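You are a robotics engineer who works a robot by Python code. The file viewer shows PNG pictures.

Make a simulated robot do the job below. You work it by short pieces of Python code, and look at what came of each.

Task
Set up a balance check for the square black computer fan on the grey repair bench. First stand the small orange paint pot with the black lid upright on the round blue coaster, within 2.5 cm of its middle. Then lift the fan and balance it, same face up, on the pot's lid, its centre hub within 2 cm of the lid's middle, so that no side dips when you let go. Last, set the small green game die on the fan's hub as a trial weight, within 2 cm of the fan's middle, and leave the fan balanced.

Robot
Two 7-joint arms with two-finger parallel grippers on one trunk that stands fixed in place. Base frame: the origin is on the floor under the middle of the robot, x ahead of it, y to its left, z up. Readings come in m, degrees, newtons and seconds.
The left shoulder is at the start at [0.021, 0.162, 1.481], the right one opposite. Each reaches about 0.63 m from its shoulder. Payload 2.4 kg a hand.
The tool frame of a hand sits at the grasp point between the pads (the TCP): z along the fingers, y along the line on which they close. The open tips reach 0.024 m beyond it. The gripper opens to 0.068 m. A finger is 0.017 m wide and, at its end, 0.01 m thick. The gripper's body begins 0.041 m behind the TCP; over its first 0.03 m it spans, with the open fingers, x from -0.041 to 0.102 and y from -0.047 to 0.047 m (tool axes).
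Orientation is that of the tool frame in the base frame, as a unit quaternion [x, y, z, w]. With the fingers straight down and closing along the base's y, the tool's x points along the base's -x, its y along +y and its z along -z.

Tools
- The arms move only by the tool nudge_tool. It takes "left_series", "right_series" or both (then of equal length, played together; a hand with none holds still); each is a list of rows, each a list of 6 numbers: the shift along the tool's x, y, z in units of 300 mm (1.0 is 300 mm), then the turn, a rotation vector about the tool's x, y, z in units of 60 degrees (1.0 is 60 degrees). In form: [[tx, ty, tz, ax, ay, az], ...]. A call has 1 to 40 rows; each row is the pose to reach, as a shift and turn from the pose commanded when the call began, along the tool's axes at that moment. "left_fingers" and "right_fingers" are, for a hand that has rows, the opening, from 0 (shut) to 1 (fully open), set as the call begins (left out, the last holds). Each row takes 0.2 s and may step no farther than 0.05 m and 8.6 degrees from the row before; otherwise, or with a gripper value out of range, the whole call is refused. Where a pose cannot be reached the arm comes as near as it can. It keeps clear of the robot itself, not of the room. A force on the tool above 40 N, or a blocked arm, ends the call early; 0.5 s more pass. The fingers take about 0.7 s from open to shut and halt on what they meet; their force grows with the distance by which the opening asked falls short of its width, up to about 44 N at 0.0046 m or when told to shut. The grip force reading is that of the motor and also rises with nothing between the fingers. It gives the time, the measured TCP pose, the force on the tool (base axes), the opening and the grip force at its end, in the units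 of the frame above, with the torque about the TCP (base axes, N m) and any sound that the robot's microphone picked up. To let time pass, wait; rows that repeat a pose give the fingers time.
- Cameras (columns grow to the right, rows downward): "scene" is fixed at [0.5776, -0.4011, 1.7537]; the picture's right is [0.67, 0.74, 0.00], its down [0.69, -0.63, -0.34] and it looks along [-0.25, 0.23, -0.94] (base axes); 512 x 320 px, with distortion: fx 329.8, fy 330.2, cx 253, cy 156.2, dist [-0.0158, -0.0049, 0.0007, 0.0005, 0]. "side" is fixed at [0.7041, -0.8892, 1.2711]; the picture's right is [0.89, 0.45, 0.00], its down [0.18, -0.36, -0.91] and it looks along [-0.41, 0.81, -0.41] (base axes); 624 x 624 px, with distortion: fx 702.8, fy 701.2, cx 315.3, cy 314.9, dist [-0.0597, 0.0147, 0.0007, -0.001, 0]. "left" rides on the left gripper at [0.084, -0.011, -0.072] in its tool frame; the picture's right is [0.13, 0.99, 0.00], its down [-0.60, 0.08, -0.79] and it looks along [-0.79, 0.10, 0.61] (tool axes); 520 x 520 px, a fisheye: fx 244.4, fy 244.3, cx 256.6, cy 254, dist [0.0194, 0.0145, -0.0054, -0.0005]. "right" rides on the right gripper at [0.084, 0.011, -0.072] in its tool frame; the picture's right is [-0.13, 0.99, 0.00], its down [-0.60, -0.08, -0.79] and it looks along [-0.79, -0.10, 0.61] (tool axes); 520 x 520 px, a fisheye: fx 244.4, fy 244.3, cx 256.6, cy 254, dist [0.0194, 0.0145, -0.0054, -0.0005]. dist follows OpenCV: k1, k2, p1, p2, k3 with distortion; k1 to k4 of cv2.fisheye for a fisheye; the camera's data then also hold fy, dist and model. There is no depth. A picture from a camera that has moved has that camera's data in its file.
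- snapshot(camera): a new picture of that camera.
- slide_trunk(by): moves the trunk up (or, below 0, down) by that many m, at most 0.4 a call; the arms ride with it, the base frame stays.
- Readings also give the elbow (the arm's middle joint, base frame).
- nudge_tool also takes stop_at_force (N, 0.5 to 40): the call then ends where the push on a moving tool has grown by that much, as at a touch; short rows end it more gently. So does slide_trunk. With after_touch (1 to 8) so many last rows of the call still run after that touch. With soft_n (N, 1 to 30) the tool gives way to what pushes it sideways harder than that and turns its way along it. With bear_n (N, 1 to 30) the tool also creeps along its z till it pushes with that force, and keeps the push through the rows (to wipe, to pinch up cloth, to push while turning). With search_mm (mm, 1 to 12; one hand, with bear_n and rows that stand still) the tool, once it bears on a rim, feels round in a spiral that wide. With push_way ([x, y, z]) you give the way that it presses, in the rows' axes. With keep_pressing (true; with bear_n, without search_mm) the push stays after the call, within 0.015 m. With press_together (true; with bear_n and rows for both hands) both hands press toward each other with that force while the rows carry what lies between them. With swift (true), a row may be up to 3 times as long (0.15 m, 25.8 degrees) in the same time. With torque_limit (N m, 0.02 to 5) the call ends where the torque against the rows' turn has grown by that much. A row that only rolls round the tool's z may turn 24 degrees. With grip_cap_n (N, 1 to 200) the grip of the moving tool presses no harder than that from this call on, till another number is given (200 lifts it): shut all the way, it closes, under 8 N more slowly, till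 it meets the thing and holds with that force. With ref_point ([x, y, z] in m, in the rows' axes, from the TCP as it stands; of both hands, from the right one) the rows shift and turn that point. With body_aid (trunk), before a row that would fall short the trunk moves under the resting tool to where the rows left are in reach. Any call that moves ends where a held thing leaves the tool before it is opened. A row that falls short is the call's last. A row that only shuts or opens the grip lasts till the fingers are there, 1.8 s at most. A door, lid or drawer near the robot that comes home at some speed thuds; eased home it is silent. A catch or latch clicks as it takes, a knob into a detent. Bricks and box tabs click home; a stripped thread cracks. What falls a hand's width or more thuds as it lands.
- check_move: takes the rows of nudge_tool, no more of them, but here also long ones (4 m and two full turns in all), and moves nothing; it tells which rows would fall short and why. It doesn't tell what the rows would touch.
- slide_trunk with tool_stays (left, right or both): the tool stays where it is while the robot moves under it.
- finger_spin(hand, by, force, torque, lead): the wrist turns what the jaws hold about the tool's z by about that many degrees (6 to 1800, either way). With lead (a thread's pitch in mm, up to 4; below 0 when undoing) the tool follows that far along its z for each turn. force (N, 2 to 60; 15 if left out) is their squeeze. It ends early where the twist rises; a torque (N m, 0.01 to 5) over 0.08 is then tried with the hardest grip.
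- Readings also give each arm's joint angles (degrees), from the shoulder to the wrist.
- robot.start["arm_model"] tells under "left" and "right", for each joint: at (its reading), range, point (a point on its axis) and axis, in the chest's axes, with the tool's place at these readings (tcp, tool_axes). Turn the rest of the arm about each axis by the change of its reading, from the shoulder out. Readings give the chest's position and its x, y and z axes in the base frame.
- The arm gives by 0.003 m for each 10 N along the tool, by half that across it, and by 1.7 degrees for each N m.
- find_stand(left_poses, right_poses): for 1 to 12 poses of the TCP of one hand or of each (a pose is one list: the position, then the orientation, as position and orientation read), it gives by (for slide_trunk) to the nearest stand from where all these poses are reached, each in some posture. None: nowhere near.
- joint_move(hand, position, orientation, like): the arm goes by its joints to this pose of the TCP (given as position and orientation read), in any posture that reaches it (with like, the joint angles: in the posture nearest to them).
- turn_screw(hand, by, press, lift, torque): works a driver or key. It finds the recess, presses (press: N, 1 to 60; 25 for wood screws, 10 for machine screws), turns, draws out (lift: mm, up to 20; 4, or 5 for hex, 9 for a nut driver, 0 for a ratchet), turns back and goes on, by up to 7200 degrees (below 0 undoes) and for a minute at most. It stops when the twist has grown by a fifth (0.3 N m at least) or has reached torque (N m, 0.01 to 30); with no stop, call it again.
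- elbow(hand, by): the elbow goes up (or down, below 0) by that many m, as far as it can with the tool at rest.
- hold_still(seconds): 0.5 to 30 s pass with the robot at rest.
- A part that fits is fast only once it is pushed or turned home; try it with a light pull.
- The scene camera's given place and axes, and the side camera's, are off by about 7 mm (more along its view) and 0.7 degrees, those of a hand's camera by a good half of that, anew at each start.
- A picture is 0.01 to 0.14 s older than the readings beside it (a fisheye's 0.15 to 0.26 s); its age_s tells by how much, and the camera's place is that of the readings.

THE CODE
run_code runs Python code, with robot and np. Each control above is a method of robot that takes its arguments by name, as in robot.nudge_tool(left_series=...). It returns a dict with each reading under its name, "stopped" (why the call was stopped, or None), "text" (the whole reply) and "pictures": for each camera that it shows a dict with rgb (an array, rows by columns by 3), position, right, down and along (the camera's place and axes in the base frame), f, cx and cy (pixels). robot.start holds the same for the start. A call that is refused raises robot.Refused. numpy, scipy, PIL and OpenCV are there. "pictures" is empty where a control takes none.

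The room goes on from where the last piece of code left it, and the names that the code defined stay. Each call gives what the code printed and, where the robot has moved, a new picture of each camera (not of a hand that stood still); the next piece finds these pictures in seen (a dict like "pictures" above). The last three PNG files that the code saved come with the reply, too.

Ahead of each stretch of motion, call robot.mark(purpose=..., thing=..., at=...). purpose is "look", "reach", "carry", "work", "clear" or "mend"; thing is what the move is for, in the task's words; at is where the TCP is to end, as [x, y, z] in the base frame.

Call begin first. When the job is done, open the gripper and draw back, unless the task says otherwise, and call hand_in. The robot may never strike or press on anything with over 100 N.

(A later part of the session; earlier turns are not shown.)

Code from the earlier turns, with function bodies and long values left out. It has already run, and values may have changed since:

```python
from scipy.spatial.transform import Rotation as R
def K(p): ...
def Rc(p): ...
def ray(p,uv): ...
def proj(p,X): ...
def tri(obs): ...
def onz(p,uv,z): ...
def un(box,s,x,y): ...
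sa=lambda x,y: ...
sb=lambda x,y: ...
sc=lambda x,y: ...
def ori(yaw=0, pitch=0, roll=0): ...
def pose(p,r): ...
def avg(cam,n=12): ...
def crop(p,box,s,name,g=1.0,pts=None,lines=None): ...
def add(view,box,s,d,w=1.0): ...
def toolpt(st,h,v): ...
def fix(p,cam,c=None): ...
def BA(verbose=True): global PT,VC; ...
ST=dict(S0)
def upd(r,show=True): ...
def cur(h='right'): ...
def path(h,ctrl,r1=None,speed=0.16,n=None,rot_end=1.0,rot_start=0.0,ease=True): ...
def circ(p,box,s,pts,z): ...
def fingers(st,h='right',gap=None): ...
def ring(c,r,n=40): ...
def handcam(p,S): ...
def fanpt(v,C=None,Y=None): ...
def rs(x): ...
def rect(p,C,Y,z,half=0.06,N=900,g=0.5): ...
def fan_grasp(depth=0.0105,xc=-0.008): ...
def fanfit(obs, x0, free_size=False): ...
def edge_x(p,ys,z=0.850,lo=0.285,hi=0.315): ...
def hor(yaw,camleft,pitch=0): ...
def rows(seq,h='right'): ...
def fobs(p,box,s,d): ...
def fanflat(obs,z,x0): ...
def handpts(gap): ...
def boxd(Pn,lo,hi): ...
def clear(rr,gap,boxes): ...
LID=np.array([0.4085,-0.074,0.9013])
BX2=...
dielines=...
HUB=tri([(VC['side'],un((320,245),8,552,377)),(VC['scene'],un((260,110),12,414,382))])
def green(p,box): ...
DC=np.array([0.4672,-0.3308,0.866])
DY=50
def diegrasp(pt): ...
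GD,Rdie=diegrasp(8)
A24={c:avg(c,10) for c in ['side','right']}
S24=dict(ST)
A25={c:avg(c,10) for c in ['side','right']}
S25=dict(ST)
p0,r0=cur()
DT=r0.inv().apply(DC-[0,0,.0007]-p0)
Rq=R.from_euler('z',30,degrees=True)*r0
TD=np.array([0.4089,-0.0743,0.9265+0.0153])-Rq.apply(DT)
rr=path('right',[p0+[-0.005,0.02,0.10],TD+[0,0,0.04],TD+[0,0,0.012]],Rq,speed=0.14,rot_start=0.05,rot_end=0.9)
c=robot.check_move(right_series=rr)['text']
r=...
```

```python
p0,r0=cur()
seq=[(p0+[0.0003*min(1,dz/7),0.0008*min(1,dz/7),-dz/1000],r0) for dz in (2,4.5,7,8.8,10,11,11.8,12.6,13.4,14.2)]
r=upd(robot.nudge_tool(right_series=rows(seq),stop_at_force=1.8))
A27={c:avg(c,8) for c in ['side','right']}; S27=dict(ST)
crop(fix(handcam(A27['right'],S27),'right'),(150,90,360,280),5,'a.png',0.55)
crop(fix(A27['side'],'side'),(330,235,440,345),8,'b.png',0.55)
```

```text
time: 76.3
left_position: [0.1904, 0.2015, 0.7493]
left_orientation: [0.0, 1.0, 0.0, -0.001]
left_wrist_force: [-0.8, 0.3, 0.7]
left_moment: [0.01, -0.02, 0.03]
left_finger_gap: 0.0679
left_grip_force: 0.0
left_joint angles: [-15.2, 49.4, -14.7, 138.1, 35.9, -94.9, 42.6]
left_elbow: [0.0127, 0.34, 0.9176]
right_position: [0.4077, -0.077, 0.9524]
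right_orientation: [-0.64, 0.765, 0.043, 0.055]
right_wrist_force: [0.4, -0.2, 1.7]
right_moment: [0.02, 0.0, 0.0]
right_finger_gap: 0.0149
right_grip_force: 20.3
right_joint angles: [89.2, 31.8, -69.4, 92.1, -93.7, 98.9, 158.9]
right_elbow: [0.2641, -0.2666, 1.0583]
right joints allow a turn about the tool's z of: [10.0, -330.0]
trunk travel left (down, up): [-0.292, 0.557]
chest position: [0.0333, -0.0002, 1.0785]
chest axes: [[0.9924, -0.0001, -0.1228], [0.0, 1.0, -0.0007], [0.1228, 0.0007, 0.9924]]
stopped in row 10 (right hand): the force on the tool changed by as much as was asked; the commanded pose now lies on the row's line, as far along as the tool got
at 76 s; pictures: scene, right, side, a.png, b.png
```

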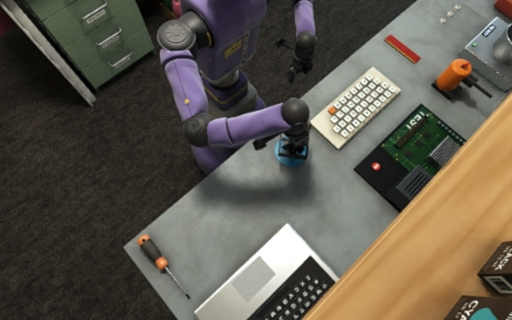

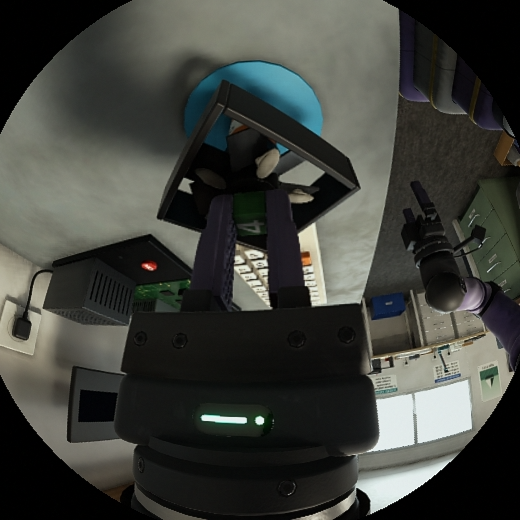

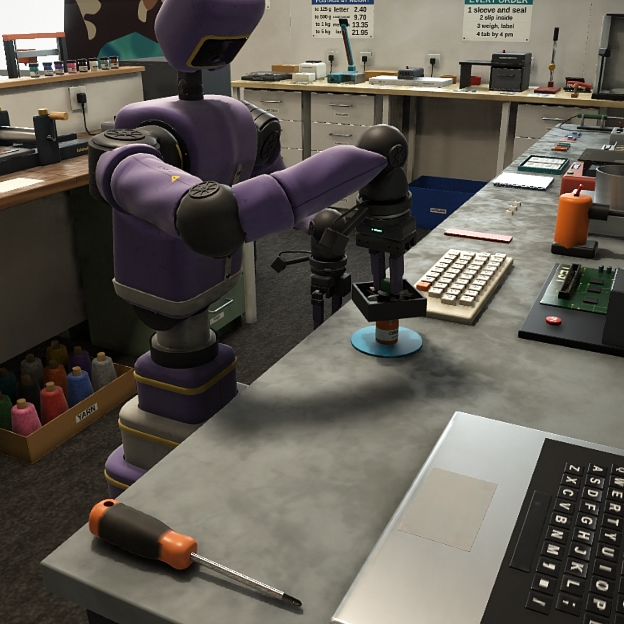

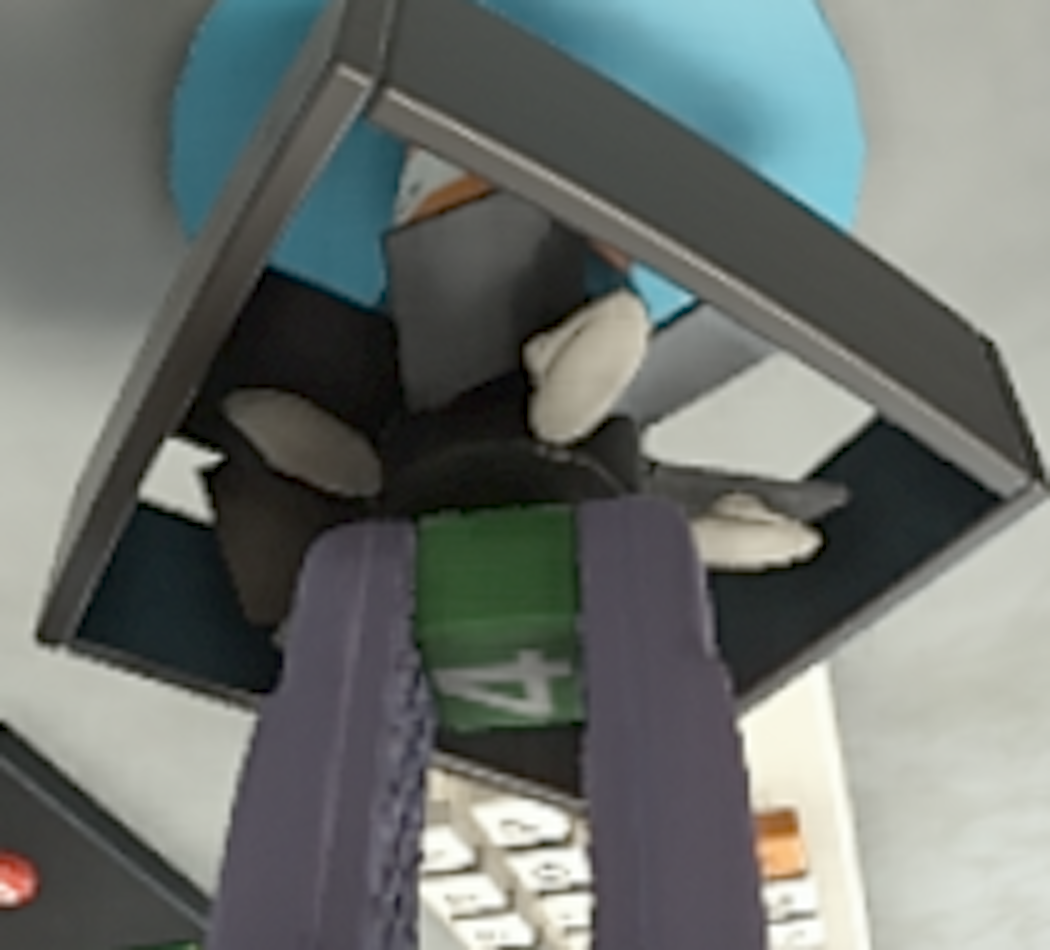

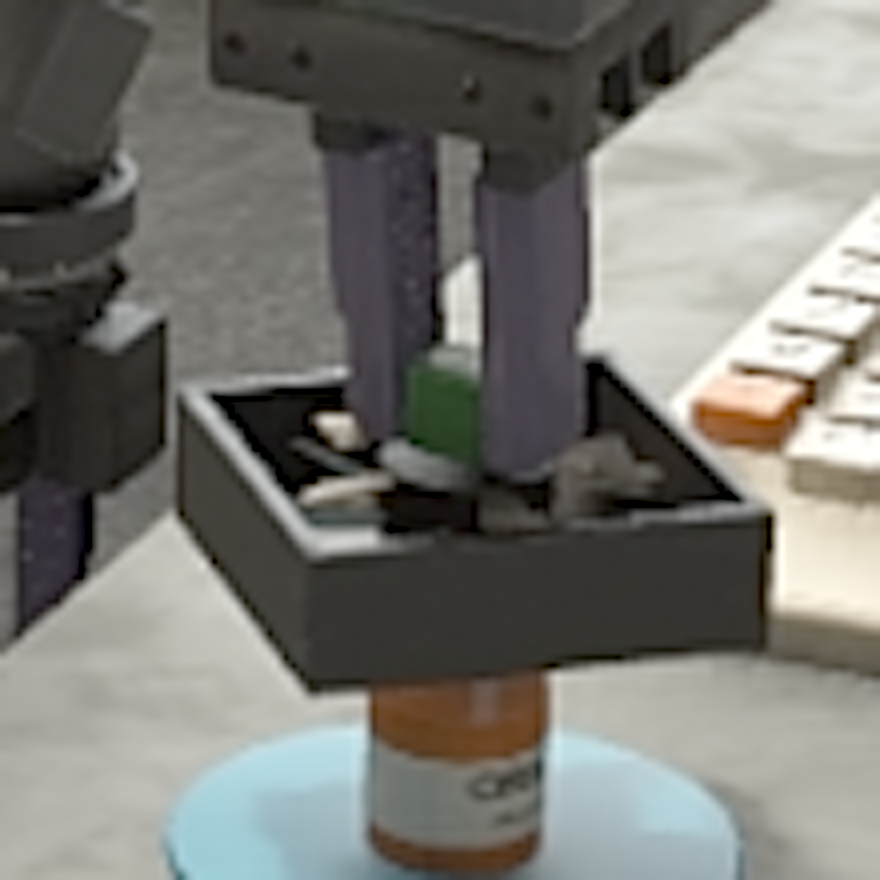

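```python
END=np.array([0.375,-0.22,1.01])
robot.mark(purpose="clear",thing="small green game die",at=END.tolist())
p0,r0=cur()
r=upd(robot.nudge_tool(right_series=rows([(p0+[0,0,0.0005],r0)]*2),right_fingers=0.36),False); print(r['stopped'],r['right_finger_gap'],r['right_wrist_force'])
if r['right_finger_gap']>0.021:
    p0,r0=cur()
    r=upd(robot.nudge_tool(right_series=path('right',[p0+[0,-0.002,0.032]],n=4)),False); print(r['stopped'],r['right_position'])
    p0,r0=cur()
    rr=path('right',[p0+[0,-0.02,0.024],END],ori(70,20),speed=0.16)
    c=robot.check_move(right_series=rr)['text'];print(c)
    if c.startswith('every') and r['stopped'] is None:
        r=upd(robot.nudge_tool(right_series=rr,right_fingers=1.0))
A28={c:avg(c,10) for c in ['side','right','scene']}; S28=dict(ST)
crop(A28['right'],(170,90,350,230),5,'a.png',0.55)
crop(A28['side'],(320,245,450,365),8,'b.png',0.55)
crop(A28['scene'],(260,110,330,180),12,'c.png',0.55)
```

```text
None 0.024 [-0.1, 0.2, -0.2]
None [0.408, -0.0772, 0.985]
every row is in reach
time: 81.0
left_position: [0.1893, 0.2014, 0.7504]
left_orientation: [0.0, 1.0, 0.001, -0.001]
left_wrist_force: [1.0, 0.5, -0.1]
left_moment: [0.0, 0.0, 0.03]
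left_finger_gap: 0.0679
left_grip_force: 0.0
left_joint angles: [-15.1, 49.6, -14.3, 138.7, 36.4, -95.5, 42.9]
left_elbow: [0.0147, 0.339, 0.9166]
right_position: [0.3762, -0.2212, 1.0108]
right_orientation: [-0.566, 0.806, 0.102, 0.143]
right_wrist_force: [0.0, -0.6, -0.4]
right_moment: [0.0, 0.02, -0.04]
right_finger_gap: 0.0681
right_grip_force: 0.0
right_joint angles: [93.2, 65.2, -62.9, 100.0, -75.8, 96.7, 147.9]
right_elbow: [0.1716, -0.3693, 1.0783]
right joints allow a turn about the tool's z of: [20.0, -320.0]
trunk travel left (down, up): [-0.292, 0.557]
chest position: [0.0326, -0.0006, 1.0769]
chest axes: [[0.9923, 0.0, -0.1242], [0.0, 1.0, 0.0004], [0.1242, -0.0004, 0.9923]]
at 81 s; pictures: scene, right, side, a.png, b.png, c.png
```

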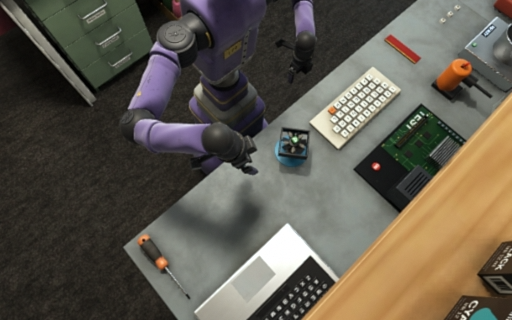

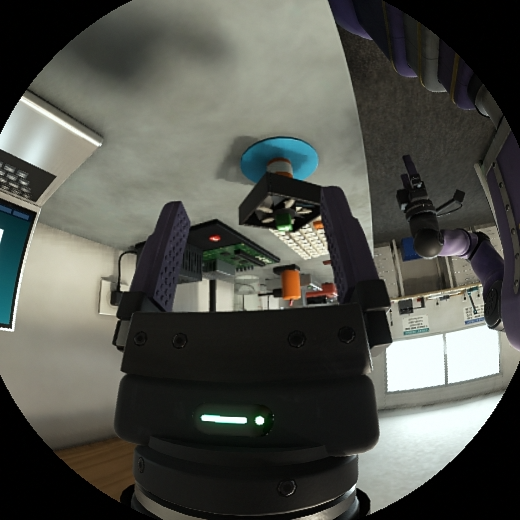

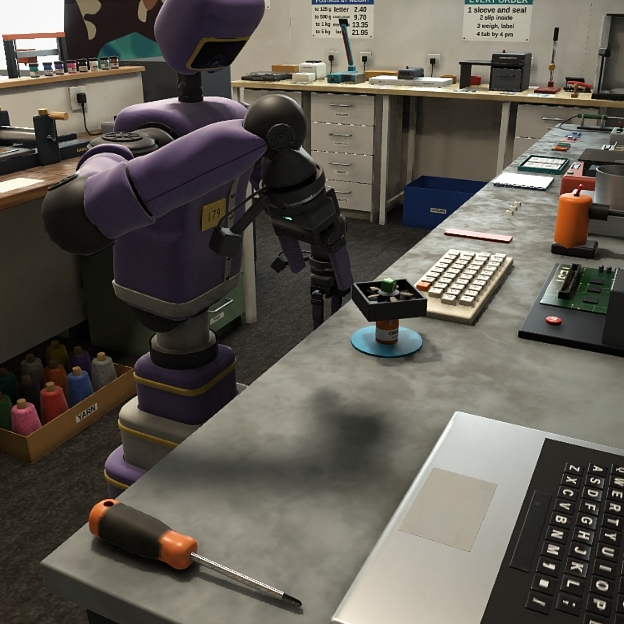

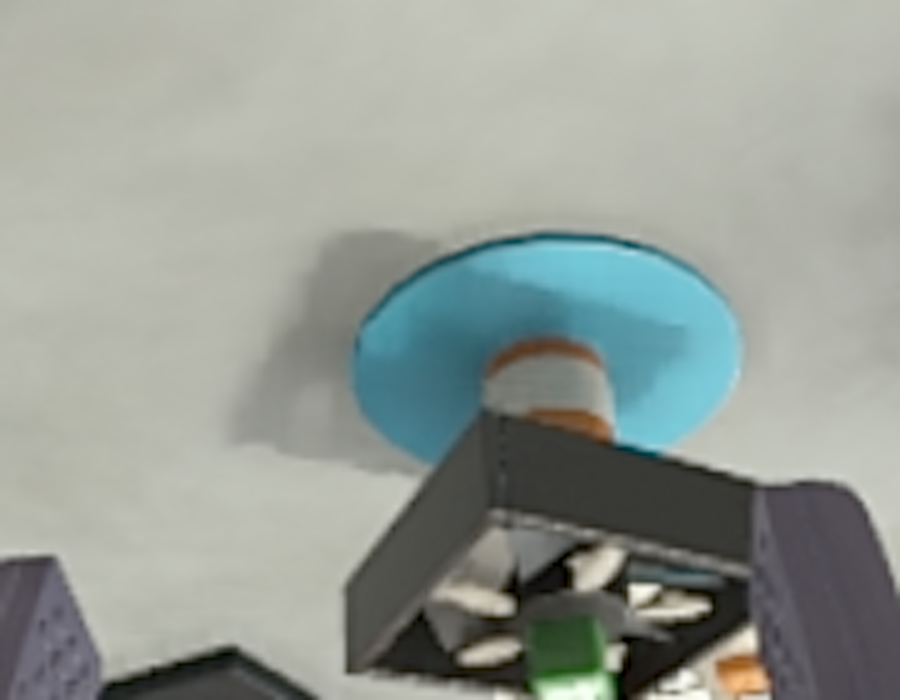

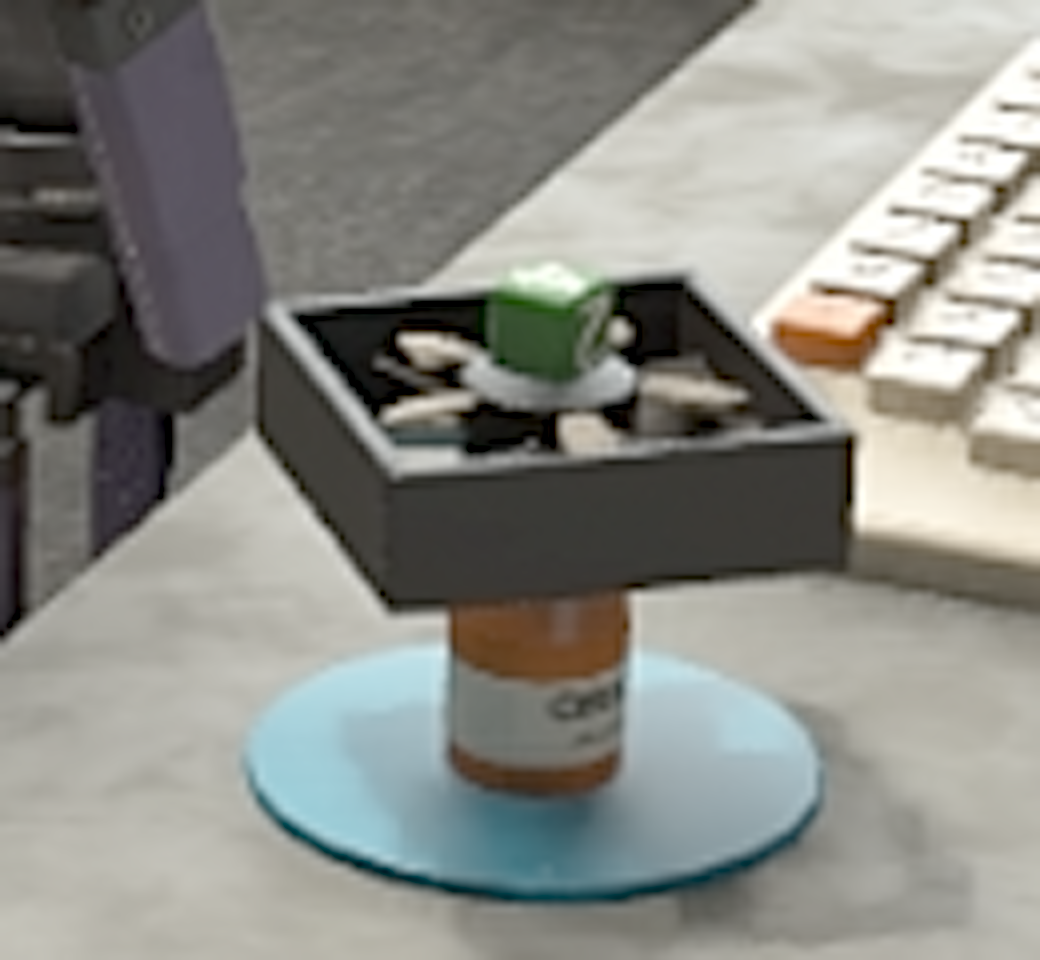

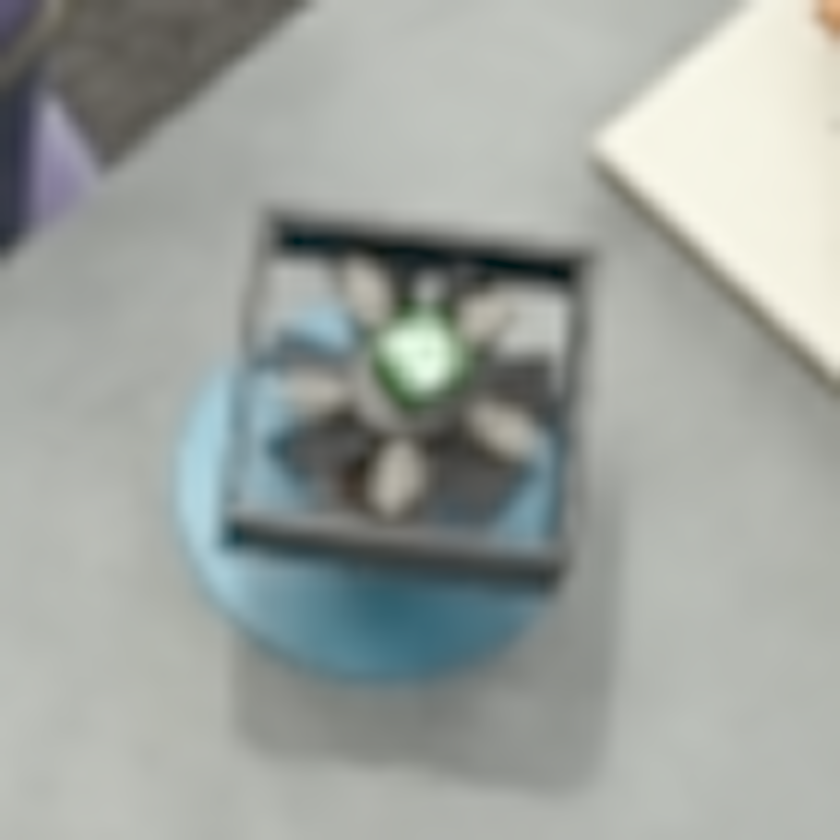

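```python
robot.hold_still(seconds=2)
B=avg('side',10)
print('change',np.abs(B['f32'][272:360,352:430]-A28['side']['f32'][272:360,352:430]).mean())
die=tri([(VC['side'],un((320,245),8,551,280)),(VC['scene'],un((260,110),12,420,356))])[0]
x,f=fanfit(fobs(VC['side'],(320,245),8,dict(fSWt=(393,479),fSWb=(388,613),fSEt=(858,434),fSEb=(850,568),fNEt=(695,270),fNWt=(260,305)))+fobs(VC['scene'],(260,110),12,dict(fNWt=(262,203),fNEt=(600,248))),np.r_[HUB[0],0,0,.7])
print('pot-coaster mm',1000*np.linalg.norm((LID-PT['coaster'])[:2]),'fan-lid mm',1000*np.linalg.norm(x[:2]-LID[:2]),'die-fan mm',1000*np.linalg.norm(die[:2]-x[:2]),'tilt',np.degrees(np.arccos(R.from_rotvec(x[3:]).apply([0,0,1])[2])))
```

```text
change 0.30498734
pot-coaster mm 1.4941352955266627 fan-lid mm 0.8533207375204607 die-fan mm 1.3046919185498556 tilt 0.313223022929545
at 83 s; pictures: scene, side
```

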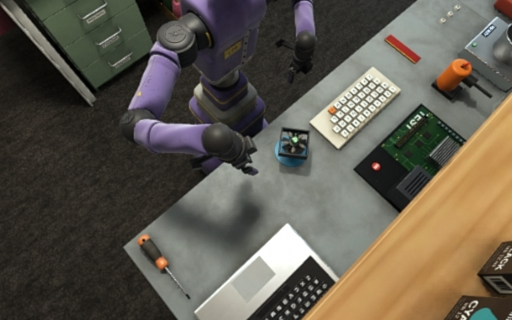

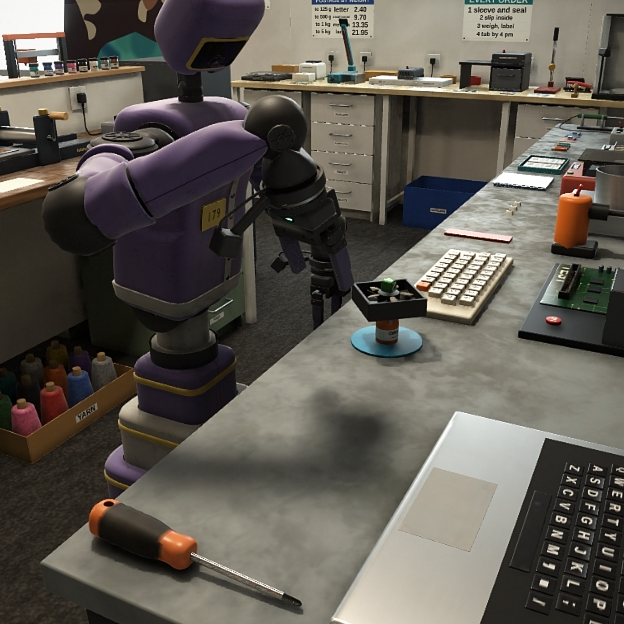

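Request:
hand_in()

```text
Handed in.
```

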